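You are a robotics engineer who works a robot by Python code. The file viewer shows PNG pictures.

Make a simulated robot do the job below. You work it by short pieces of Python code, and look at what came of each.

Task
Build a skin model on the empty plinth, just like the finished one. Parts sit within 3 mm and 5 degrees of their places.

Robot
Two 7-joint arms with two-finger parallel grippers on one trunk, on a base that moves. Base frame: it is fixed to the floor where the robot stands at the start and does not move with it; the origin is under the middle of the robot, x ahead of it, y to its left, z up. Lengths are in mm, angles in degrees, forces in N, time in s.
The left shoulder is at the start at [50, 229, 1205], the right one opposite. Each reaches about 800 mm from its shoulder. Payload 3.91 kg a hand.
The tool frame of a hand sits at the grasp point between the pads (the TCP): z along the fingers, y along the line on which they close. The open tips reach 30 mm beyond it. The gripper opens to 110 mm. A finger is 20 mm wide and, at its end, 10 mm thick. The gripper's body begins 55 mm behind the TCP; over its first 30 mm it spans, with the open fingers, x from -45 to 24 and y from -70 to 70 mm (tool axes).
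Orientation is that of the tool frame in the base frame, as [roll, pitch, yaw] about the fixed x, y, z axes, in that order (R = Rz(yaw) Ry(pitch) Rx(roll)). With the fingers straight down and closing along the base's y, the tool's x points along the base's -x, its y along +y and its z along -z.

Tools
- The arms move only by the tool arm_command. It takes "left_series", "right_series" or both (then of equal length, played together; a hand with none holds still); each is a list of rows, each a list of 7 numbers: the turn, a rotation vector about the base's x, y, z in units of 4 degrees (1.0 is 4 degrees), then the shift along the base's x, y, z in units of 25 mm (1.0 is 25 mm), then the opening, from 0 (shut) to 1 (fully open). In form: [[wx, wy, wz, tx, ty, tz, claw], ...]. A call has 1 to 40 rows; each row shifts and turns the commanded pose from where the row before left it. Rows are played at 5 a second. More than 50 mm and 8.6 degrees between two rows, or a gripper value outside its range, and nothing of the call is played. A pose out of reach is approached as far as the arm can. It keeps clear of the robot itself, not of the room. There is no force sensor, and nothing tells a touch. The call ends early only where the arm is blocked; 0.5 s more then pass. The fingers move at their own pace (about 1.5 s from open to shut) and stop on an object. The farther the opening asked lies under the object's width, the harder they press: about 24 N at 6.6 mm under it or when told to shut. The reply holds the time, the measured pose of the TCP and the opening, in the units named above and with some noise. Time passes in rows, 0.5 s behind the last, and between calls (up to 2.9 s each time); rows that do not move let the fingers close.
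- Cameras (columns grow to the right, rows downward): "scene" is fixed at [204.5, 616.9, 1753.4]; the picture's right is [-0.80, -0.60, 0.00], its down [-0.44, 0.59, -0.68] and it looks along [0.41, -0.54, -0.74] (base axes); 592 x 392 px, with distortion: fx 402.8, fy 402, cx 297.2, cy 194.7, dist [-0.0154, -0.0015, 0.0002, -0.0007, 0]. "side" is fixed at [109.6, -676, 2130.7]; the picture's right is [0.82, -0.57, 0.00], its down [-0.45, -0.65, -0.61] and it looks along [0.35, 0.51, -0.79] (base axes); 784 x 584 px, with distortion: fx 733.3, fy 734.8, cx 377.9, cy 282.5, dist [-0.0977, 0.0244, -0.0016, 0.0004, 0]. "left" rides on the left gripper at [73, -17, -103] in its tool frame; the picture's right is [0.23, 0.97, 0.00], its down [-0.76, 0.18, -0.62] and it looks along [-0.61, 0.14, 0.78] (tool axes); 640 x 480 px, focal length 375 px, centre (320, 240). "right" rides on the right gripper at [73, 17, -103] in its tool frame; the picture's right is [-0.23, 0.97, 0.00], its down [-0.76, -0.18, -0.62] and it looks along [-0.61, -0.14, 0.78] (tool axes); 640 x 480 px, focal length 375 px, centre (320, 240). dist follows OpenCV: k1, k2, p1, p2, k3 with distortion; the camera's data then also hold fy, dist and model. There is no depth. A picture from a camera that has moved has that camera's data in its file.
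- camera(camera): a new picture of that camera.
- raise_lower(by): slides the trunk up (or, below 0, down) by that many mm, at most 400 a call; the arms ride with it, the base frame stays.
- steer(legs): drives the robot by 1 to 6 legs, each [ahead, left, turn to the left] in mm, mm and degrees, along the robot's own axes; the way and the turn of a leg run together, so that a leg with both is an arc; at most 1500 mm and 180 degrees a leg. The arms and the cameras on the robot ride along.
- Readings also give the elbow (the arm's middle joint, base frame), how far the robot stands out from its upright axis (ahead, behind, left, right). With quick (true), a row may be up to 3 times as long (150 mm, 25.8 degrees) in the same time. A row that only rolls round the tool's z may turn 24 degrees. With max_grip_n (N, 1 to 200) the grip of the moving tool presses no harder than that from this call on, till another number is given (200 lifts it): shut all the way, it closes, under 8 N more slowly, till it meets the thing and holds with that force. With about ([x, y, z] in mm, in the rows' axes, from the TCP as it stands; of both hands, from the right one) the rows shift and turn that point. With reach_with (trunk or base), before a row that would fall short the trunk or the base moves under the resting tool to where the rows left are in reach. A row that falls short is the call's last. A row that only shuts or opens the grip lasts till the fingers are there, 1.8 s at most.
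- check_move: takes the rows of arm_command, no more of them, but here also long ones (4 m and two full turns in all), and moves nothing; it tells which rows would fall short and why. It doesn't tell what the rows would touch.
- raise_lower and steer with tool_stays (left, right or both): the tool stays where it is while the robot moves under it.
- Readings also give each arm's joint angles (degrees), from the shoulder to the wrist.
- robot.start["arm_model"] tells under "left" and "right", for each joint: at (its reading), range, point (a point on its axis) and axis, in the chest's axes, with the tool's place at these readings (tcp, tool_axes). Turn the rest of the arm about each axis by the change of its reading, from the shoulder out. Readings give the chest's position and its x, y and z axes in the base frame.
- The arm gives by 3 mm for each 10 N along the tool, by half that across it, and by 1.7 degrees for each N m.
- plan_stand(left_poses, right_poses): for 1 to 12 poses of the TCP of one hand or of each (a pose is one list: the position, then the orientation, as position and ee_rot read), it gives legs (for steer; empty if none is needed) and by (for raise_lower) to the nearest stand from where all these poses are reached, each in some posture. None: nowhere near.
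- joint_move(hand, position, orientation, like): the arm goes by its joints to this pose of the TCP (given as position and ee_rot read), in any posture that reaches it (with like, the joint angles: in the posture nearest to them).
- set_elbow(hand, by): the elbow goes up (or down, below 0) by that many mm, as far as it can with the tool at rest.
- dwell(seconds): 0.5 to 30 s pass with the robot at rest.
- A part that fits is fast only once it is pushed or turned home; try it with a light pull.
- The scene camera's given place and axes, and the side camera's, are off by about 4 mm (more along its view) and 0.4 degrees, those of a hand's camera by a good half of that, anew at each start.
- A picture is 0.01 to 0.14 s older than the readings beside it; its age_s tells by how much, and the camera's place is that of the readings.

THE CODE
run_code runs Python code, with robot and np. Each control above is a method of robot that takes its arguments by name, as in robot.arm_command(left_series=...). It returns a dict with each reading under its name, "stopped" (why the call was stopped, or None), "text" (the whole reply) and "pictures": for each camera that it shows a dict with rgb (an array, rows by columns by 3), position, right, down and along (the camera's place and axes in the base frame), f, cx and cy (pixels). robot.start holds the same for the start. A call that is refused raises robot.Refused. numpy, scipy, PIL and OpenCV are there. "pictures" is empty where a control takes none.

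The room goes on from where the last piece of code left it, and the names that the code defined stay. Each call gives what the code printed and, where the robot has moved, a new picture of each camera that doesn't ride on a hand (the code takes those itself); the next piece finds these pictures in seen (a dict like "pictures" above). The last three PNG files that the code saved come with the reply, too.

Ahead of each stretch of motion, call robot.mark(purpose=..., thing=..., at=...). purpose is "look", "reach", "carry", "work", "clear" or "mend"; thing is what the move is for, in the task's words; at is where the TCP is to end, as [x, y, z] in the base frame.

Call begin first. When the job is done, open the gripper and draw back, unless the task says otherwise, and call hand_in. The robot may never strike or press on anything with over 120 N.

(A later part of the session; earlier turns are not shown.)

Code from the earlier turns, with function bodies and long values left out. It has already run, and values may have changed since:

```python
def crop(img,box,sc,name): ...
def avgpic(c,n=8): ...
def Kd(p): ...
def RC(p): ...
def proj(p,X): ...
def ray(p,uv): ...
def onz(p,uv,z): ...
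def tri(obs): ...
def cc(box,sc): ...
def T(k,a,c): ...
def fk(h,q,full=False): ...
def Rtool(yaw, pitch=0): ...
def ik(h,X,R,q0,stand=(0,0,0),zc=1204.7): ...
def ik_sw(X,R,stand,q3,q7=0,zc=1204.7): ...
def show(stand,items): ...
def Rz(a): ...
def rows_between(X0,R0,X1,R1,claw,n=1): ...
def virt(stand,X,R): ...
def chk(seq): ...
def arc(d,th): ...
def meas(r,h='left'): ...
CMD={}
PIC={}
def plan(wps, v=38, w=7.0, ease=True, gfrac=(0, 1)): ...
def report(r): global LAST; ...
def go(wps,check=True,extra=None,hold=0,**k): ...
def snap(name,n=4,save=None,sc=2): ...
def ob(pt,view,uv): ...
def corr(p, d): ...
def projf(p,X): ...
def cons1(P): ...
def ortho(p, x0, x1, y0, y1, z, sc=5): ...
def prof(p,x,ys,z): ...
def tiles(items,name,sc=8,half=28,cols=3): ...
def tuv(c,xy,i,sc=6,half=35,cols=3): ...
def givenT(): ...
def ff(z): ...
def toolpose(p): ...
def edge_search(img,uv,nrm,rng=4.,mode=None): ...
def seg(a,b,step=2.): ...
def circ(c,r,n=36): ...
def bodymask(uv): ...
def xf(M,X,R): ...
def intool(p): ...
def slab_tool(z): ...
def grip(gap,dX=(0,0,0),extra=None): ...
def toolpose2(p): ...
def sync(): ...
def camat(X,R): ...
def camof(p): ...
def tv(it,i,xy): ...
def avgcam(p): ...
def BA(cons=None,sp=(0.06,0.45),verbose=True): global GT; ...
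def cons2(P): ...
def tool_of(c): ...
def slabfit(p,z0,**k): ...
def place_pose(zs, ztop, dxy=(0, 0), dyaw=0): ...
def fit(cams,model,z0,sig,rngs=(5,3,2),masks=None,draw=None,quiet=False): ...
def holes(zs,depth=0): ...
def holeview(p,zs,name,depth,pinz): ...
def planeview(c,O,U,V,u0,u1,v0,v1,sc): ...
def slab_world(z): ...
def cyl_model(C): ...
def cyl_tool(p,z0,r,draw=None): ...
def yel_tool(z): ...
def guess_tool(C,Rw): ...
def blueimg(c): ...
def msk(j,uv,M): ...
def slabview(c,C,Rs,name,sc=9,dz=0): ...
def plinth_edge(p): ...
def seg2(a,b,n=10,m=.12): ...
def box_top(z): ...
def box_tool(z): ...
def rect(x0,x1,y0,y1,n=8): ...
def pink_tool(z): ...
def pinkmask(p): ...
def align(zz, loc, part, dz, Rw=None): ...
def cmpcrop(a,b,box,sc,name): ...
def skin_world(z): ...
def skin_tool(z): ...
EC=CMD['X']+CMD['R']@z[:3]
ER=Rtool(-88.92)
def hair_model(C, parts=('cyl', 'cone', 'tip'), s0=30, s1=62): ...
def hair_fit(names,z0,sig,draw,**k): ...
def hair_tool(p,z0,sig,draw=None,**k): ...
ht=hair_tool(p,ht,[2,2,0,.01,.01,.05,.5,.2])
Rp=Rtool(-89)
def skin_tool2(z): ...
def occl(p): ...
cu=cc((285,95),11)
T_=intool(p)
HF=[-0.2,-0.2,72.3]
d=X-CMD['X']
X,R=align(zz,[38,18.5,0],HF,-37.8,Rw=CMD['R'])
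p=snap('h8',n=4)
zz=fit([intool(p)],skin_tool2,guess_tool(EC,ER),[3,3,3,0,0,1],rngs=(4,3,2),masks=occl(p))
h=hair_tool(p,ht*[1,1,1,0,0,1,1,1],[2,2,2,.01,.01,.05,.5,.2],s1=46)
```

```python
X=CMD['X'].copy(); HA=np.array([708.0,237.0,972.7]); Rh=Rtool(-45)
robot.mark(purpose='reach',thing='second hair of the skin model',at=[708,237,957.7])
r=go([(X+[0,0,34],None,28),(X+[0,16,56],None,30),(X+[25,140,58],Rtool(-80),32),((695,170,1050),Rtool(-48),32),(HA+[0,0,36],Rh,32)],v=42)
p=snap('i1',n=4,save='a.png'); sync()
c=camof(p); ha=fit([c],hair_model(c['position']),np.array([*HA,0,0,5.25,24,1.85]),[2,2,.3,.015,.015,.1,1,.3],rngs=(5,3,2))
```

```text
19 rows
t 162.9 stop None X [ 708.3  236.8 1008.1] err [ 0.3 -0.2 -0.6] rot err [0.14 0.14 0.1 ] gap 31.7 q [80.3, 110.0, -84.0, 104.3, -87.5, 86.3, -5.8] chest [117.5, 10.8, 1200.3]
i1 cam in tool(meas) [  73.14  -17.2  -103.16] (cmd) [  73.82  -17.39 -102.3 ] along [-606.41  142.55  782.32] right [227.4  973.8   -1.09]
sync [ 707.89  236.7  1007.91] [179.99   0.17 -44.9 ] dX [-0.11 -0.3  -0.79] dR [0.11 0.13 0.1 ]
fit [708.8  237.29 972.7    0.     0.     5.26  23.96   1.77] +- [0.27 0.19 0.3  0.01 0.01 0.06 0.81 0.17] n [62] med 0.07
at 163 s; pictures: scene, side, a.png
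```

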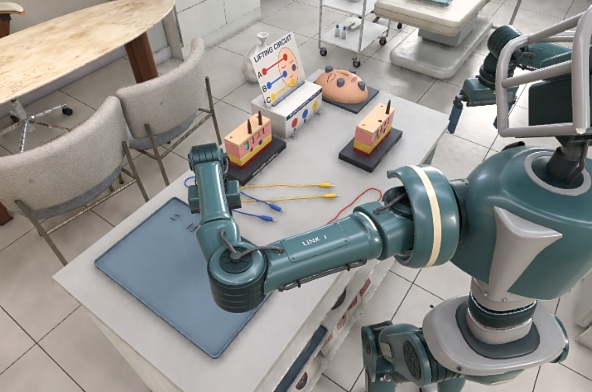

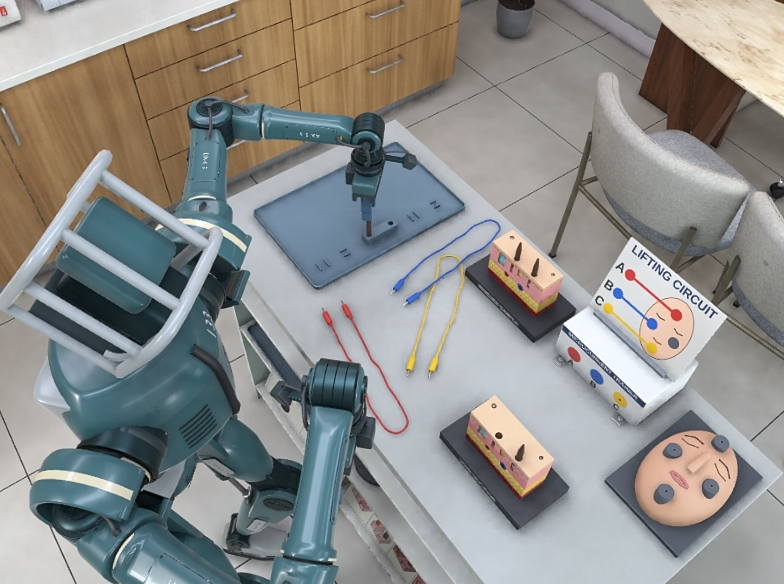

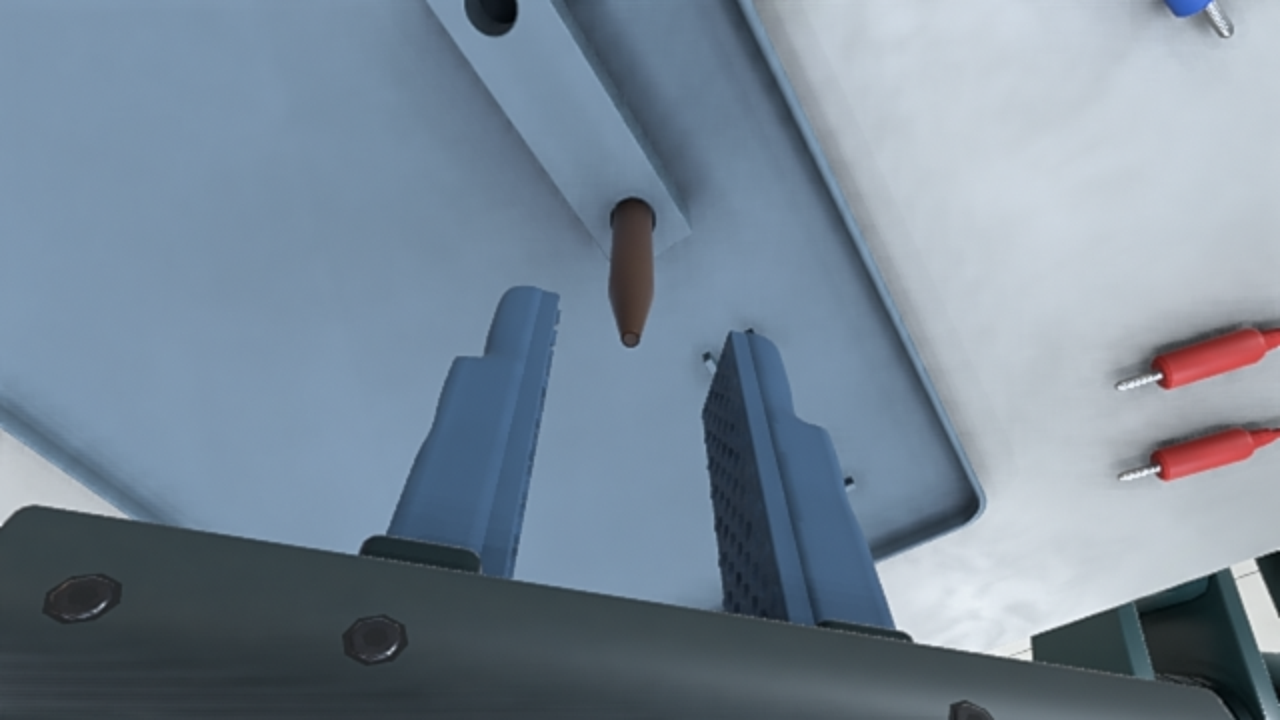

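```python
r=go([((ha[0]-.25,ha[1]-.15,957.9),Rh,20)],v=17)
p=snap('i2',n=4); sync()
g=CMD['R'].T@(ha[:3]-CMD['X']); print(g); dn=CMD['R'].T@[0,0,-1.]
ht=hair_tool(p,[*g,dn[0],dn[1],5.25,24,1.8],[2,2,.5,.003,.003,.05,.5,.2])
assert abs(ht[1])<1.0 and abs(ht[0])<2
r=grip(0)
p=snap('i3',n=4); sync()
assert 8.5<r['left_finger_gap']<11.5
EC2=np.array([607.8,-346.6,1005.]); ER=Rtool(-88.75)
H1=EC2+ER@[-11.9,18.5,0]; print(H1)
robot.mark(purpose='carry',thing='second hair of the skin model',at=[float(H1[0]),float(H1[1]),1039])
X=CMD['X'].copy(); Rp=Rtool(-89)
r=go([(X+[0,0,22],None,0),(X+[0,0,55],None,0),((685,140,1075),Rtool(-50),0),(H1+[3,55,100],Rp,0),(H1+[0,-1,79],Rp,0)],v=36)
p=snap('i4',n=6,save='a.png'); sync()
def occl2(p):
    m=occl(p); return lambda j,uv,M:m(j,uv,M)&~((uv[:,1]<75)&(uv[:,0]>300)&(uv[:,0]<385))
zz=fit([intool(p)],skin_tool2,guess_tool(EC2,ER),[3,3,3,0,0,1],rngs=(4,3,2),draw='b.png',masks=occl2(p))
def rootfit(p):
    c=intool(p)
    def m(z):
        v=np.arctan2(c['position'][1],c['position'][0]); th=v+np.linspace(-1.2,1.2,25)
        return np.c_[z[0]+z[2]*np.cos(th),z[1]+z[2]*np.sin(th),np.full(25,z[3]),-np.sin(th),np.cos(th),np.zeros(25)]
    return fit([c],m,[-0.2,-0.2,5.2,62.],[2,2,0,0],rngs=(3,2,2))
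r0=rootfit(PIC['h4']); r1=rootfit(p)
cmpcrop('h4','i4',(280,100,360,270),5,'c.png')
```

```text
5 rows
t 164.2 stop None X [709.6 236.3 957.7] err [ 1.05 -0.84 -0.2 ] rot err [0.21 0.21 0.1 ] gap 19.4 q [76.8, 108.3, -90.4, 103.2, -88.9, 76.8, -5.4] chest [117.5, 10.8, 1200.3]
i2 cam in tool(meas) [  74.01  -15.99 -103.89] (cmd) [  75.86  -16.27 -103.3 ] along [-608.1   143.18  780.89] right [229.1  973.38   0.  ]
sync [708.96 235.52 957.96] [-180.      0.35  -44.85] dX [ 0.41 -1.62  0.06] dR [0.25 0.24 0.15]
[ -1.45  -1.14 -14.72]
fit [ -0.9   -1.14 -14.74   0.01  -0.     5.27  23.67   1.87] +- [0.42 0.11 0.46 0.   0.   0.04 0.45 0.12] n [62] med 0.12
Traceback (most recent call last):
  File "code87", line 6, in <module>
    assert abs(ht[1])<1.0 and abs(ht[0])<2
           ^^^^^^^^^^^^^^^^^^^^^^^^^^^^^^^
AssertionError
at 164 s; pictures: scene, side
```

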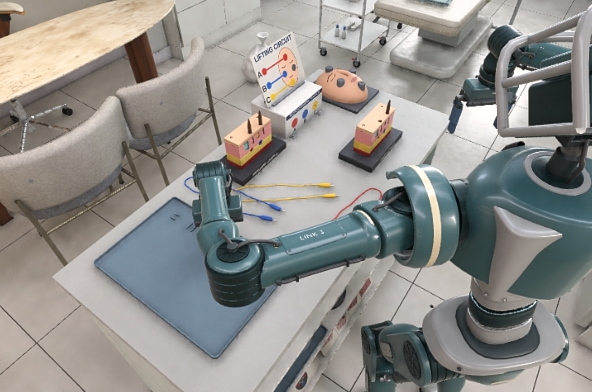

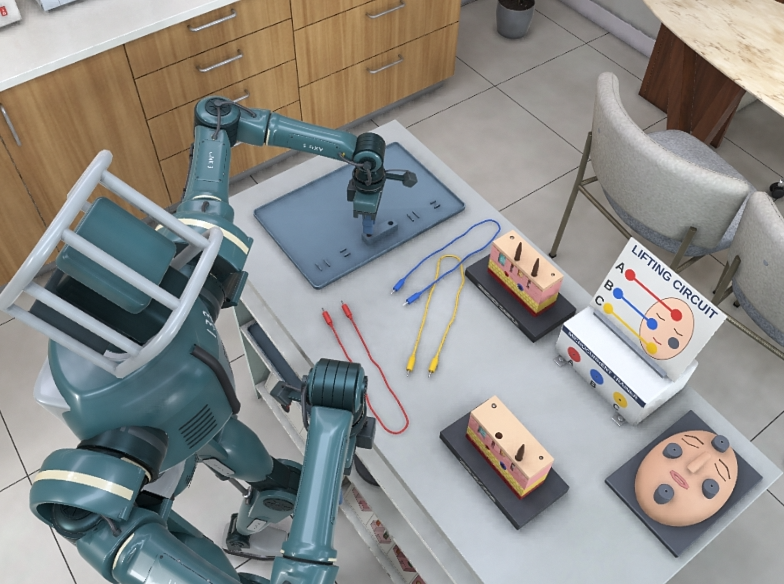

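```python
r=grip(0,dX=np.array([.15,.6,0]))
p=snap('i3',n=4); sync()
assert 8.5<r['left_finger_gap']<11.5
EC2=np.array([607.8,-346.6,1005.]); ER=Rtool(-88.75)
H1=EC2+ER@[-11.9,18.5,0]; print(H1)
robot.mark(purpose='carry',thing='second hair of the skin model',at=[float(H1[0]),float(H1[1]),1039])
X=CMD['X'].copy(); Rp=Rtool(-89)
r=go([(X+[0,0,22],None,0),(X+[0,0,55],None,0),((685,140,1075),Rtool(-50),0),(H1+[3,55,100],Rp,0),(H1+[0,-1,79],Rp,0)],v=36)
p=snap('i4',n=6,save='a.png'); sync()
def occl2(p):
    m=occl(p); return lambda j,uv,M:m(j,uv,M)&~((uv[:,1]<75)&(uv[:,0]>300)&(uv[:,0]<385))
zz=fit([intool(p)],skin_tool2,guess_tool(EC2,ER),[3,3,3,0,0,1],rngs=(4,3,2),draw='b.png',masks=occl2(p))
def rootfit(p):
    c=intool(p)
    def m(z):
        v=np.arctan2(c['position'][1],c['position'][0]); th=v+np.linspace(-1.2,1.2,25)
        return np.c_[z[0]+z[2]*np.cos(th),z[1]+z[2]*np.sin(th),np.full(25,z[3]),-np.sin(th),np.cos(th),np.zeros(25)]
    return fit([c],m,[-0.2,-0.2,5.2,62.],[2,2,0,0],rngs=(3,2,2))
r0=rootfit(PIC['h4']); r1=rootfit(p)
cmpcrop('h4','i4',(280,100,360,270),5,'c.png')
```

```text
t 164.9 stop None X [709.8 236.3 957.6] err [ 0.69  0.18 -0.36] rot err [ 0.04 -0.1  -0.05] gap 9.8 q [76.8, 108.3, -90.4, 103.2, -88.9, 76.8, -5.4] chest [117.5, 10.8, 1200.3]
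i3 cam in tool(meas) [  73.94  -16.1  -103.86] (cmd) [  74.23  -16.47 -103.59] along [-608.1   144.4   780.64] right [229.11 973.38  -1.5 ]
sync [709.12 235.53 957.86] [-179.94    0.35  -44.85] dX [ 0.01 -0.59 -0.1 ] dR [ 0.04 -0.04  0.  ]
[ 589.04 -335.11 1005.  ]
21 rows
t 169.6 stop None X [ 588.9 -334.4 1084.1] err [-0.14  1.71  0.1 ] rot err [-0.5   0.19 -0.2 ] gap 9.8 q [94.7, 13.9, -83.1, 59.0, -90.0, 98.8, 0.9] chest [118.3, 11.3, 1198.0]
i4 cam in tool(meas) [  73.37  -17.03 -104.62] (cmd) [  70.8   -17.02 -105.3 ] along [-607.41  141.6   781.73] right [227.26 973.87   0.18]
sync [ 588.51 -334.22 1084.68] [179.82  -0.49 -89.21] dX [-0.53  1.88  0.68] dR [-0.49  0.17 -0.21]
fit [ 13.07 -18.85  79.27   0.19  -0.49  -0.6 ] +- [0.18 0.05 0.28 0.   0.   0.08] n [152] med 0.16
fit [-0.04 -0.08  5.2  62.  ] +- [0.1  0.12 0.   0.  ] n [25] med 0.03
fit [-0.63 -0.17  5.2  62.  ] +- [0.1  0.12 0.   0.  ] n [25] med 0.04
at 170 s; pictures: scene, side, a.png, b.png, c.png
```

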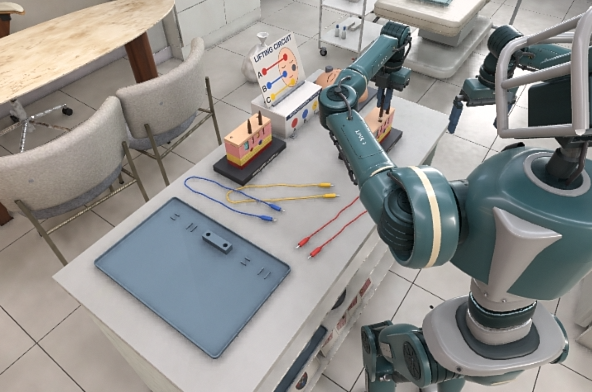

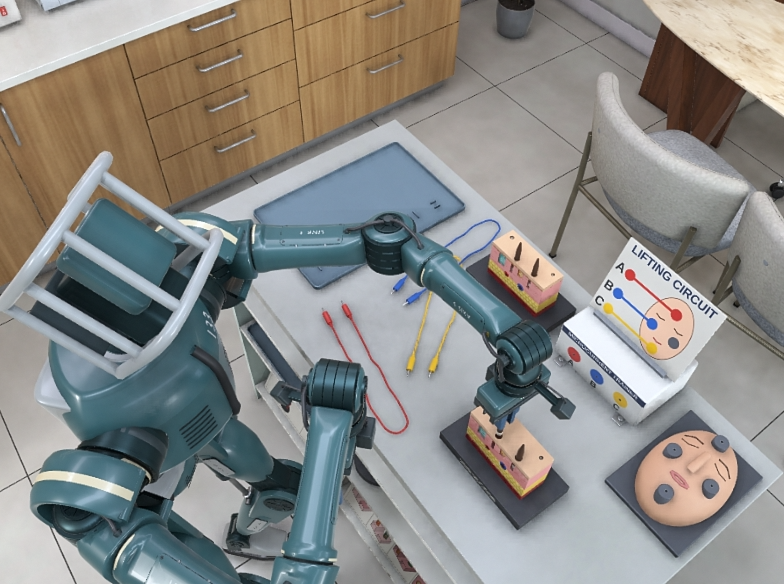

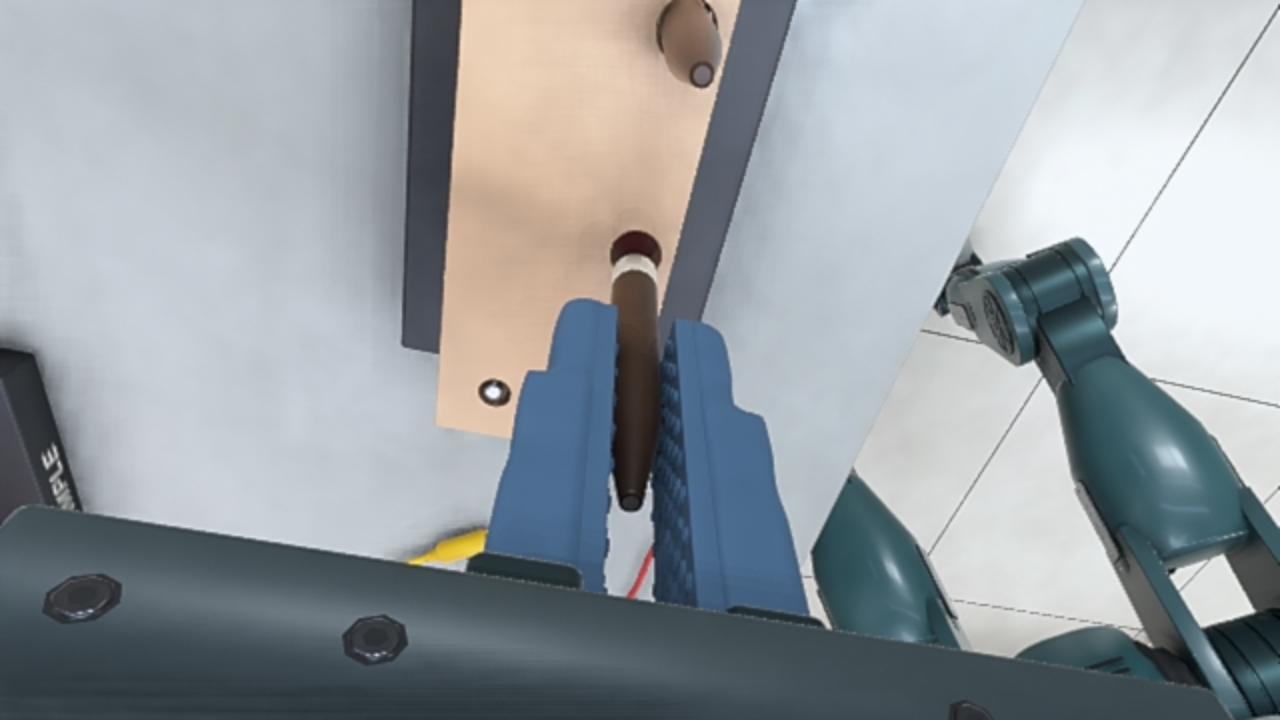

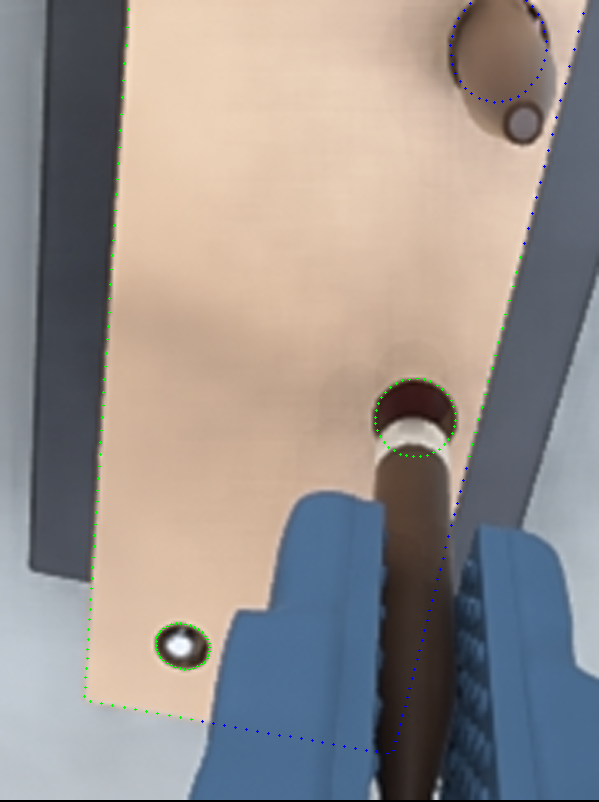

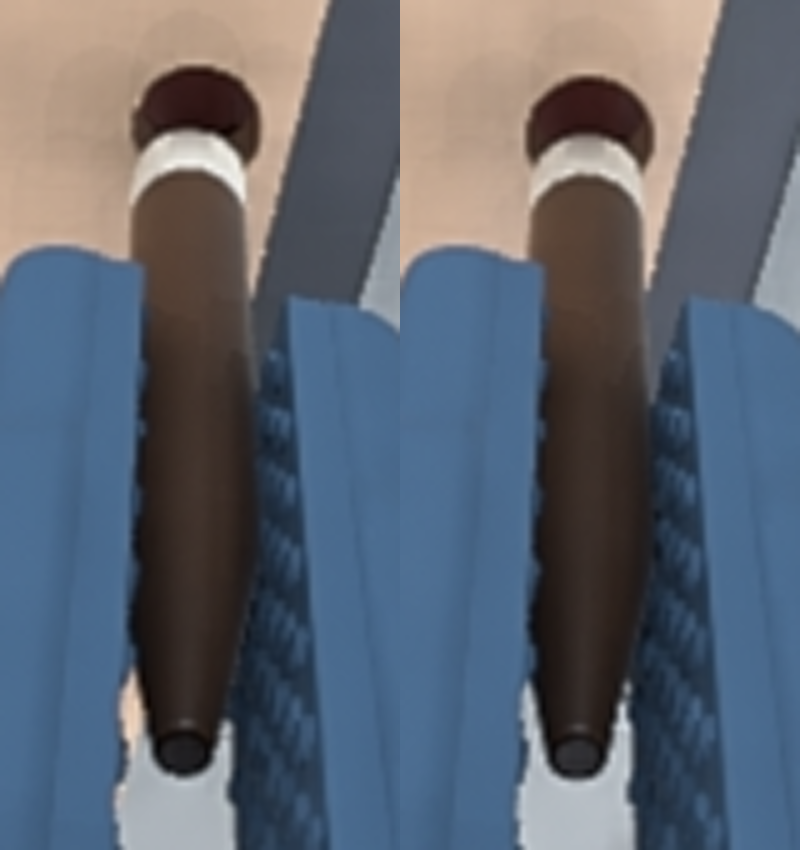

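```python
HF=[-0.95,-0.3,72.9]
X,R=align(zz,[-11.9,18.5,0],HF,1.5,Rw=Rtool(-89.2,0.05)); d=X-CMD['X']; d[:2]-=np.sign(d[:2])*np.minimum(np.abs(d[:2])*.3,.5)
r=go([(CMD['X']+d,R,0)],v=2.5,w=.4)
p=snap('i5',n=6); sync()
zz=fit([intool(p)],skin_tool2,guess_tool(EC2,ER),[3,3,3,0,0,1],rngs=(4,3,2),masks=occl2(p))
X,R=align(zz,[-11.9,18.5,0],HF,1.5,Rw=CMD['R'])
cmpcrop('h5','i5',(295,110,340,160),14,'c.png')
```

```text
move [-0.29 -3.06 -4.81] [ 0.54 -0.18  0.01]
5 rows
t 170.8 stop None X [ 589.6 -338.1 1080.1] err [ 1.29 -1.31  0.23] rot err [0.15 0.1  0.  ] gap 9.8 q [94.5, 12.8, -83.5, 57.3, -90.2, 98.9, 0.3] chest [118.3, 11.2, 1198.0]
i5 cam in tool(meas) [  74.27  -15.88 -102.39] (cmd) [  75.87  -17.33 -102.4 ] along [-607.73  141.73  781.37] right [228.23 973.58   0.9 ]
sync [ 588.64 -338.36 1079.58] [179.93   0.23 -89.18] dX [ 0.33 -1.57 -0.28] dR [0.18 0.07 0.02]
fit [ 10.93 -18.84  74.69   0.06   0.23  -0.52] +- [0.18 0.05 0.27 0.   0.   0.08] n [142] med 0.14
move [-0.07 -0.14 -0.36] [0. 0. 0.]
at 171 s; pictures: scene, side, c.png
```

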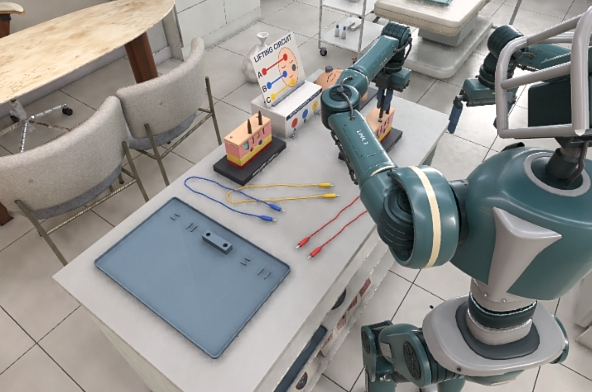

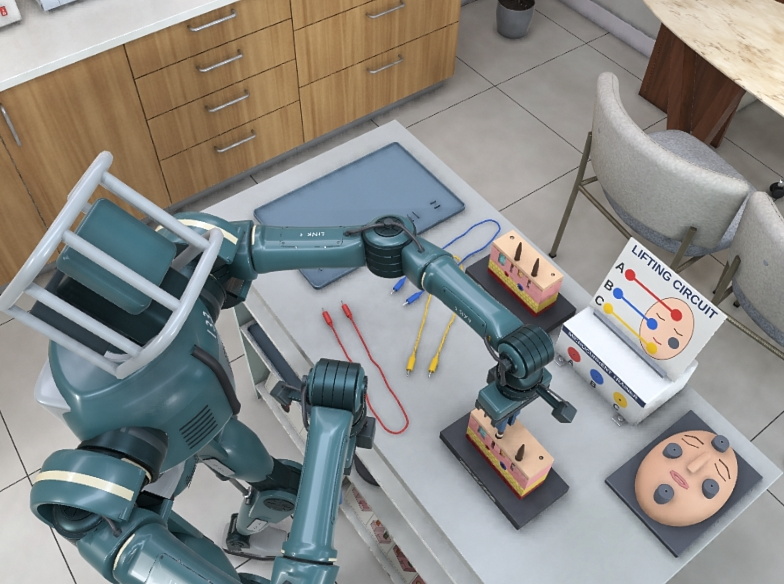

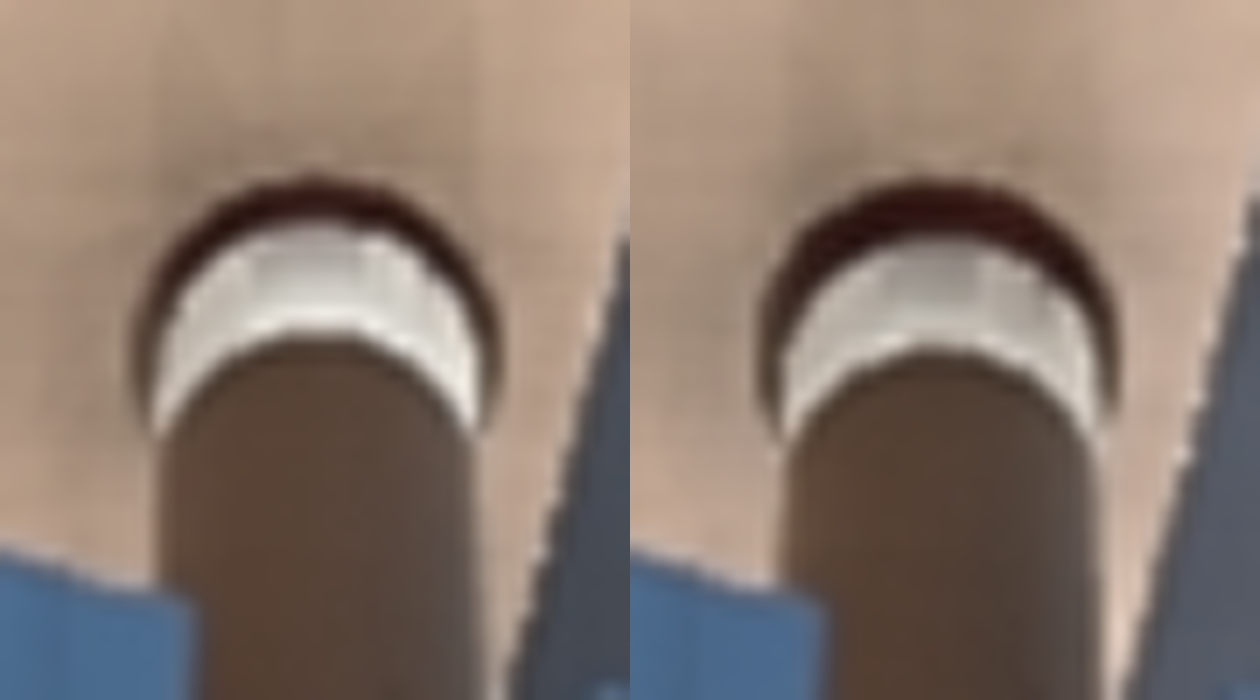

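```python
X=CMD['X'].copy()
r=go([(X+[0,-.3,-2],None,0),(X+[0,-.4,-19.5],None,0)],v=4.5)
p=snap('i6',n=4); sync()
def occl3(p):
    m=occl(p); return lambda j,uv,M:m(j,uv,M)&~((uv[:,1]<130)&(uv[:,0]>310)&(uv[:,0]<400))
zz=fit([intool(p)],skin_tool2,guess_tool(EC2,ER),[3,3,3,0,0,1],rngs=(4,3,2),masks=occl3(p))
X,R=align(zz,[-11.9,18.5,0],HF,-38.8,Rw=CMD['R'])
cmpcrop('i5','i6',(280,110,360,270),6,'a.png')
```

```text
7 rows
t 172.7 stop None X [ 589.7 -336.5 1061.1] err [1.06 2.26 1.02] rot err [0.17 0.14 0.08] gap 9.8 q [92.7, 13.0, -84.3, 58.0, -91.1, 97.2, 0.6] chest [118.5, 11.4, 1198.0]
i6 cam in tool(meas) [  74.94  -14.86 -101.98] (cmd) [  72.97  -16.29 -102.73] along [-606.55  138.87  782.84] right [226.33 974.07   2.52]
sync [ 588.41 -337.17 1060.29] [179.89   0.38 -89.13] dX [-0.23  1.59  0.21] dR [0.15 0.04 0.04]
fit [ 10.99 -18.67  55.08   0.1    0.38  -0.64] +- [0.27 0.07 0.35 0.   0.   0.08] n [114] med 0.16
move [ -0.22  -0.37 -21.09] [0. 0. 0.]
at 173 s; pictures: scene, side, a.png
```

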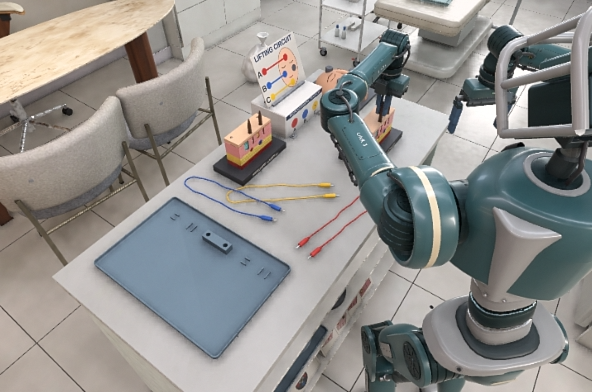

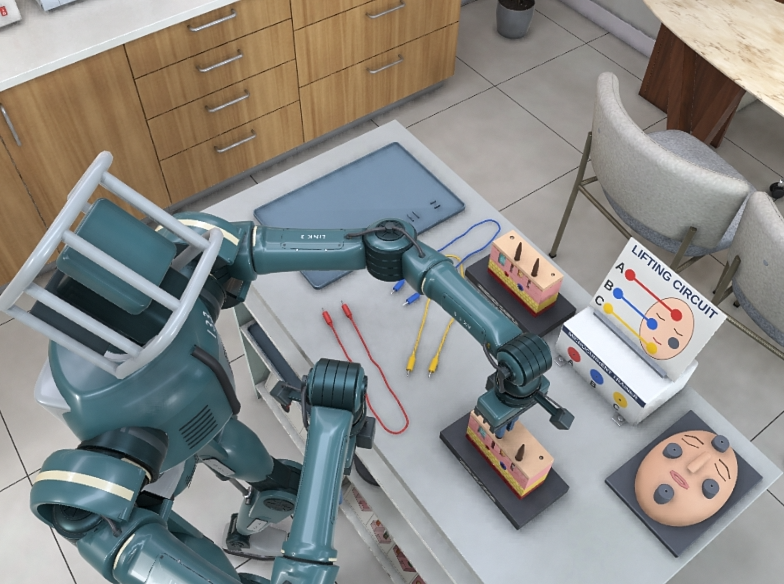

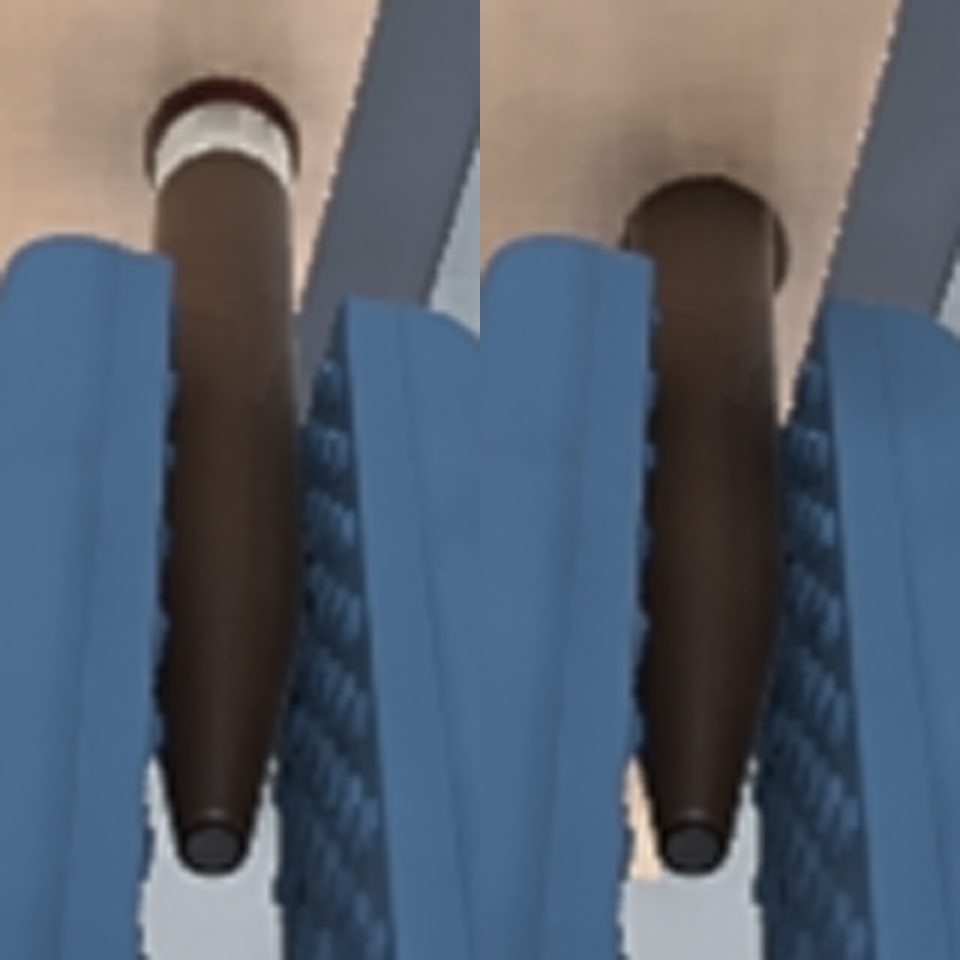

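```python
r=go([(CMD['X']+[-.1,-.1,-21.1],None,0)],v=6)
p=snap('i7',n=4); sync()
robot.mark(purpose='clear',thing='second hair of the skin model',at=[505,-345,1115])
r=grip(24)
p=snap('i8',n=4)
zz=fit([intool(p)],skin_tool2,guess_tool(EC2,ER),[3,3,3,0,0,1],rngs=(4,3,2),masks=occl3(p))
cmpcrop('i7','i8',(270,110,370,270),6,'a.png')
```

```text
6 rows
t 174.0 stop None X [ 589.  -338.2 1041.4] err [ 0.69 -0.93  2.21] rot err [0.12 0.1  0.03] gap 9.8 q [90.9, 13.3, -85.0, 58.5, -91.9, 95.4, 0.7] chest [118.3, 11.6, 1198.0]
i7 cam in tool(meas) [  72.7  -16.6 -100.7] (cmd) [  73.83  -17.47 -102.73] along [-607.31  139.14  782.12] right [226.03 974.07   2.13]
sync [ 588.54 -337.69 1039.99] [179.88   0.5  -89.14] dX [ 0.23 -0.41  0.8 ] dR [ 0.12  0.02 -0.01]
t 174.6 stop None X [ 588.2 -337.9 1037.6] err [-0.34 -0.21 -2.39] rot err [-0.    0.08  0.04] gap 23.3 q [90.8, 13.2, -85.0, 58.5, -91.9, 95.3, 0.8] chest [118.4, 11.3, 1198.0]
i8 cam in tool(meas) [  73.67  -16.27 -103.8 ] (cmd) [  73.88  -16.13 -101.39] along [-607.31  139.64  782.12] right [225.31 974.26   0.93]
fit [  9.5  -19.52  34.27   0.12   0.5   -0.67] +- [0.35 0.06 0.29 0.   0.   0.08] n [84] med 0.19
at 175 s; pictures: scene, side, a.png
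```

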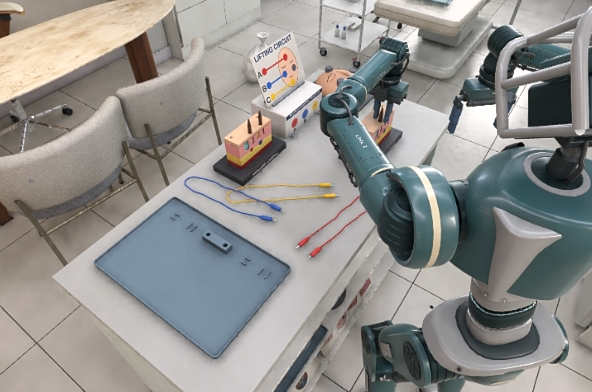

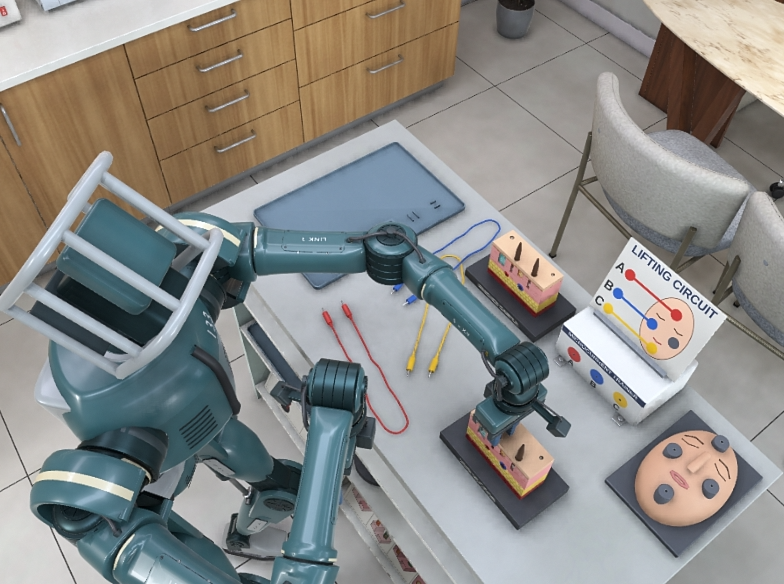

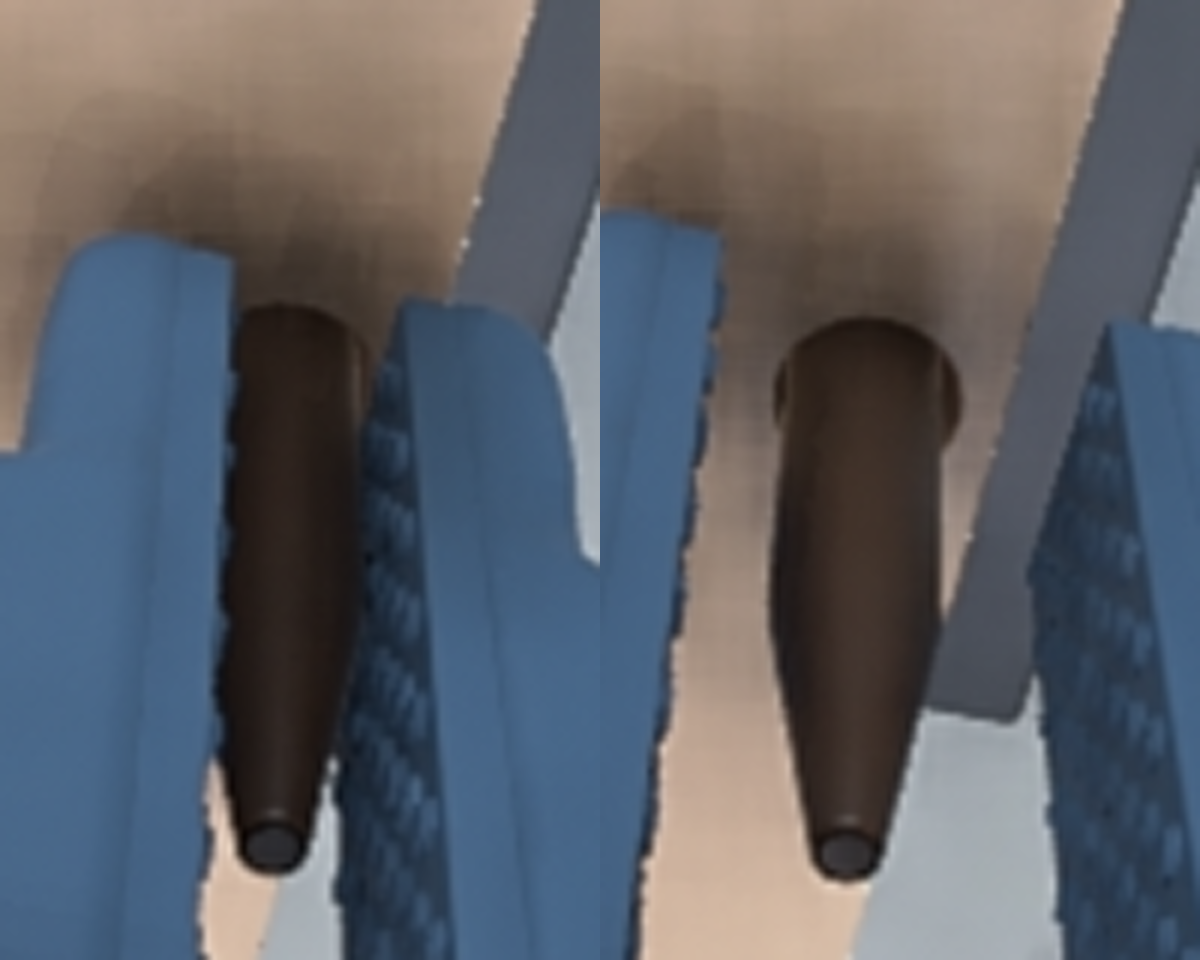

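```python
robot.mark(purpose='clear', thing='second hair of the skin model', at=[505,-345,1115])
X=CMD['X'].copy(); print(X)
r=go([(X+[0,0,34],None,28),(X+[-3,0,62],None,34),((505,-345,1115),Rtool(-180),110)],v=36)
p=snap('f1',n=6,save='a.png')
print(CMD['X'])
```

```text
[ 588.54 -337.69 1039.99]
17 rows
t 178.3 stop None X [ 505.8 -345.8 1115.5] err [ 0.8 -0.8  0.5] rot err [ 0.2  0.1 -0.1] gap 108.7 q [97.1, 9.1, -80.8, 66.7, -87.4, 102.4, -76.8] chest [118.3, 11.2, 1198.0]
f1 cam in tool(meas) [  73.54  -18.18 -100.64] (cmd) [  72.6  -19.2 -101.2] along [-607.81  141.63  781.44] right [228.2  973.61   1.  ]
[ 505. -345. 1115.]
at 178 s; pictures: scene, side, a.png
```

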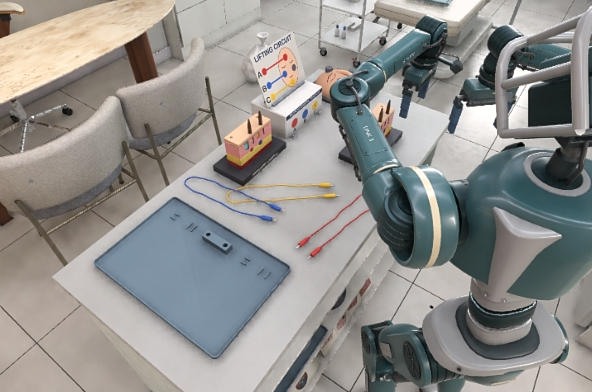

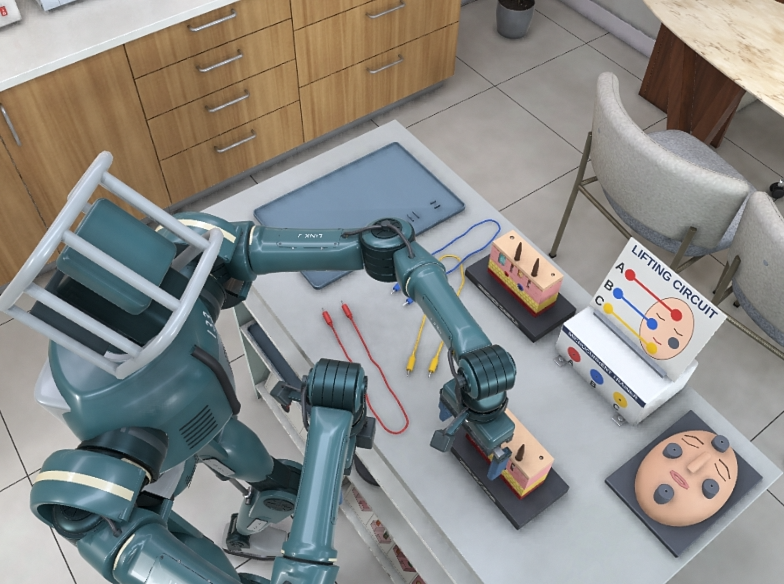

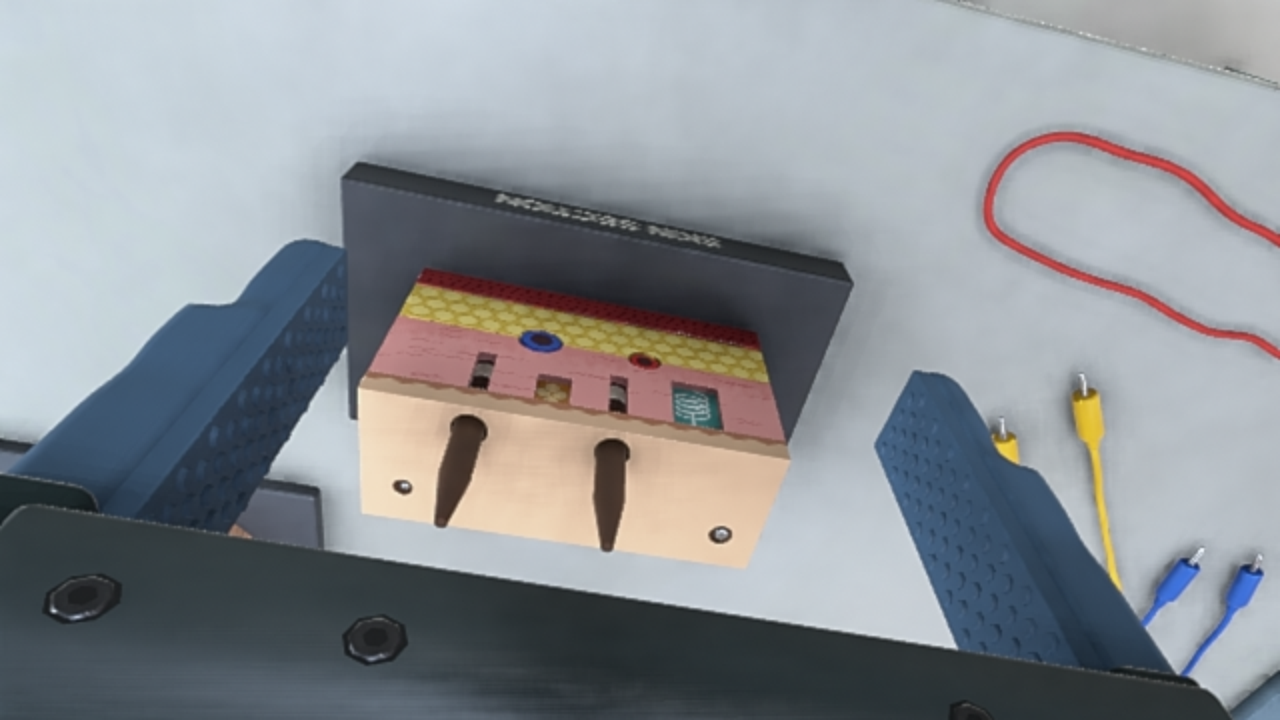

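```python
import inspect
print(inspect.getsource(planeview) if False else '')
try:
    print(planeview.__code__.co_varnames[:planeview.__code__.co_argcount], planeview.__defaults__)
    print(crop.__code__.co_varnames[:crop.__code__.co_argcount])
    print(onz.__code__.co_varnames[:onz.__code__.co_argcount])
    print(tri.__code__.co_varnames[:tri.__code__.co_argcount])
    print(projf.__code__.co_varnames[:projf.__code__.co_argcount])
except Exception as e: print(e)
print(list(PIC.keys()))
a=np.radians(-88.8);U=np.array([np.cos(a),np.sin(a),0])
im=planeview(camof(p),np.array([578.2,-272.2,907.5]),U,np.array([0,0,1.]),-10,160,-10,160,6)
print(type(im), getattr(im,'shape',None), getattr(im,'size',None))
from PIL import Image
(Image.fromarray(np.asarray(im).astype(np.uint8))).save('b.png')
```

```text
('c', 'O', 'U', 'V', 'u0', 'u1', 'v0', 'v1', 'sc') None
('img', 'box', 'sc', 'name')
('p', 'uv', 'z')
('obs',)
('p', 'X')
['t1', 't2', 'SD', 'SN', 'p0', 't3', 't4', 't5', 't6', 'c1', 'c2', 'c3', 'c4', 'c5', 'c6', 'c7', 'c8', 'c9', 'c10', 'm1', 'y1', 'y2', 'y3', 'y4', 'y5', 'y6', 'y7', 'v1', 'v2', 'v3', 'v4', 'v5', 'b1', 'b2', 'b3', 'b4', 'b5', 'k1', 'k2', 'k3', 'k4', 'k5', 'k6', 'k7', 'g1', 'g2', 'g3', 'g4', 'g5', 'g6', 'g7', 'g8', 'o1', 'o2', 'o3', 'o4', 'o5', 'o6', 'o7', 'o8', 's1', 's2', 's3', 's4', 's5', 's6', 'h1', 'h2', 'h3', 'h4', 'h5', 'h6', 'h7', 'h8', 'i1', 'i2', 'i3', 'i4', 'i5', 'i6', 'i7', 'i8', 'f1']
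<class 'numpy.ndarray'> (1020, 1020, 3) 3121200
at 178 s; pictures: b.png
```

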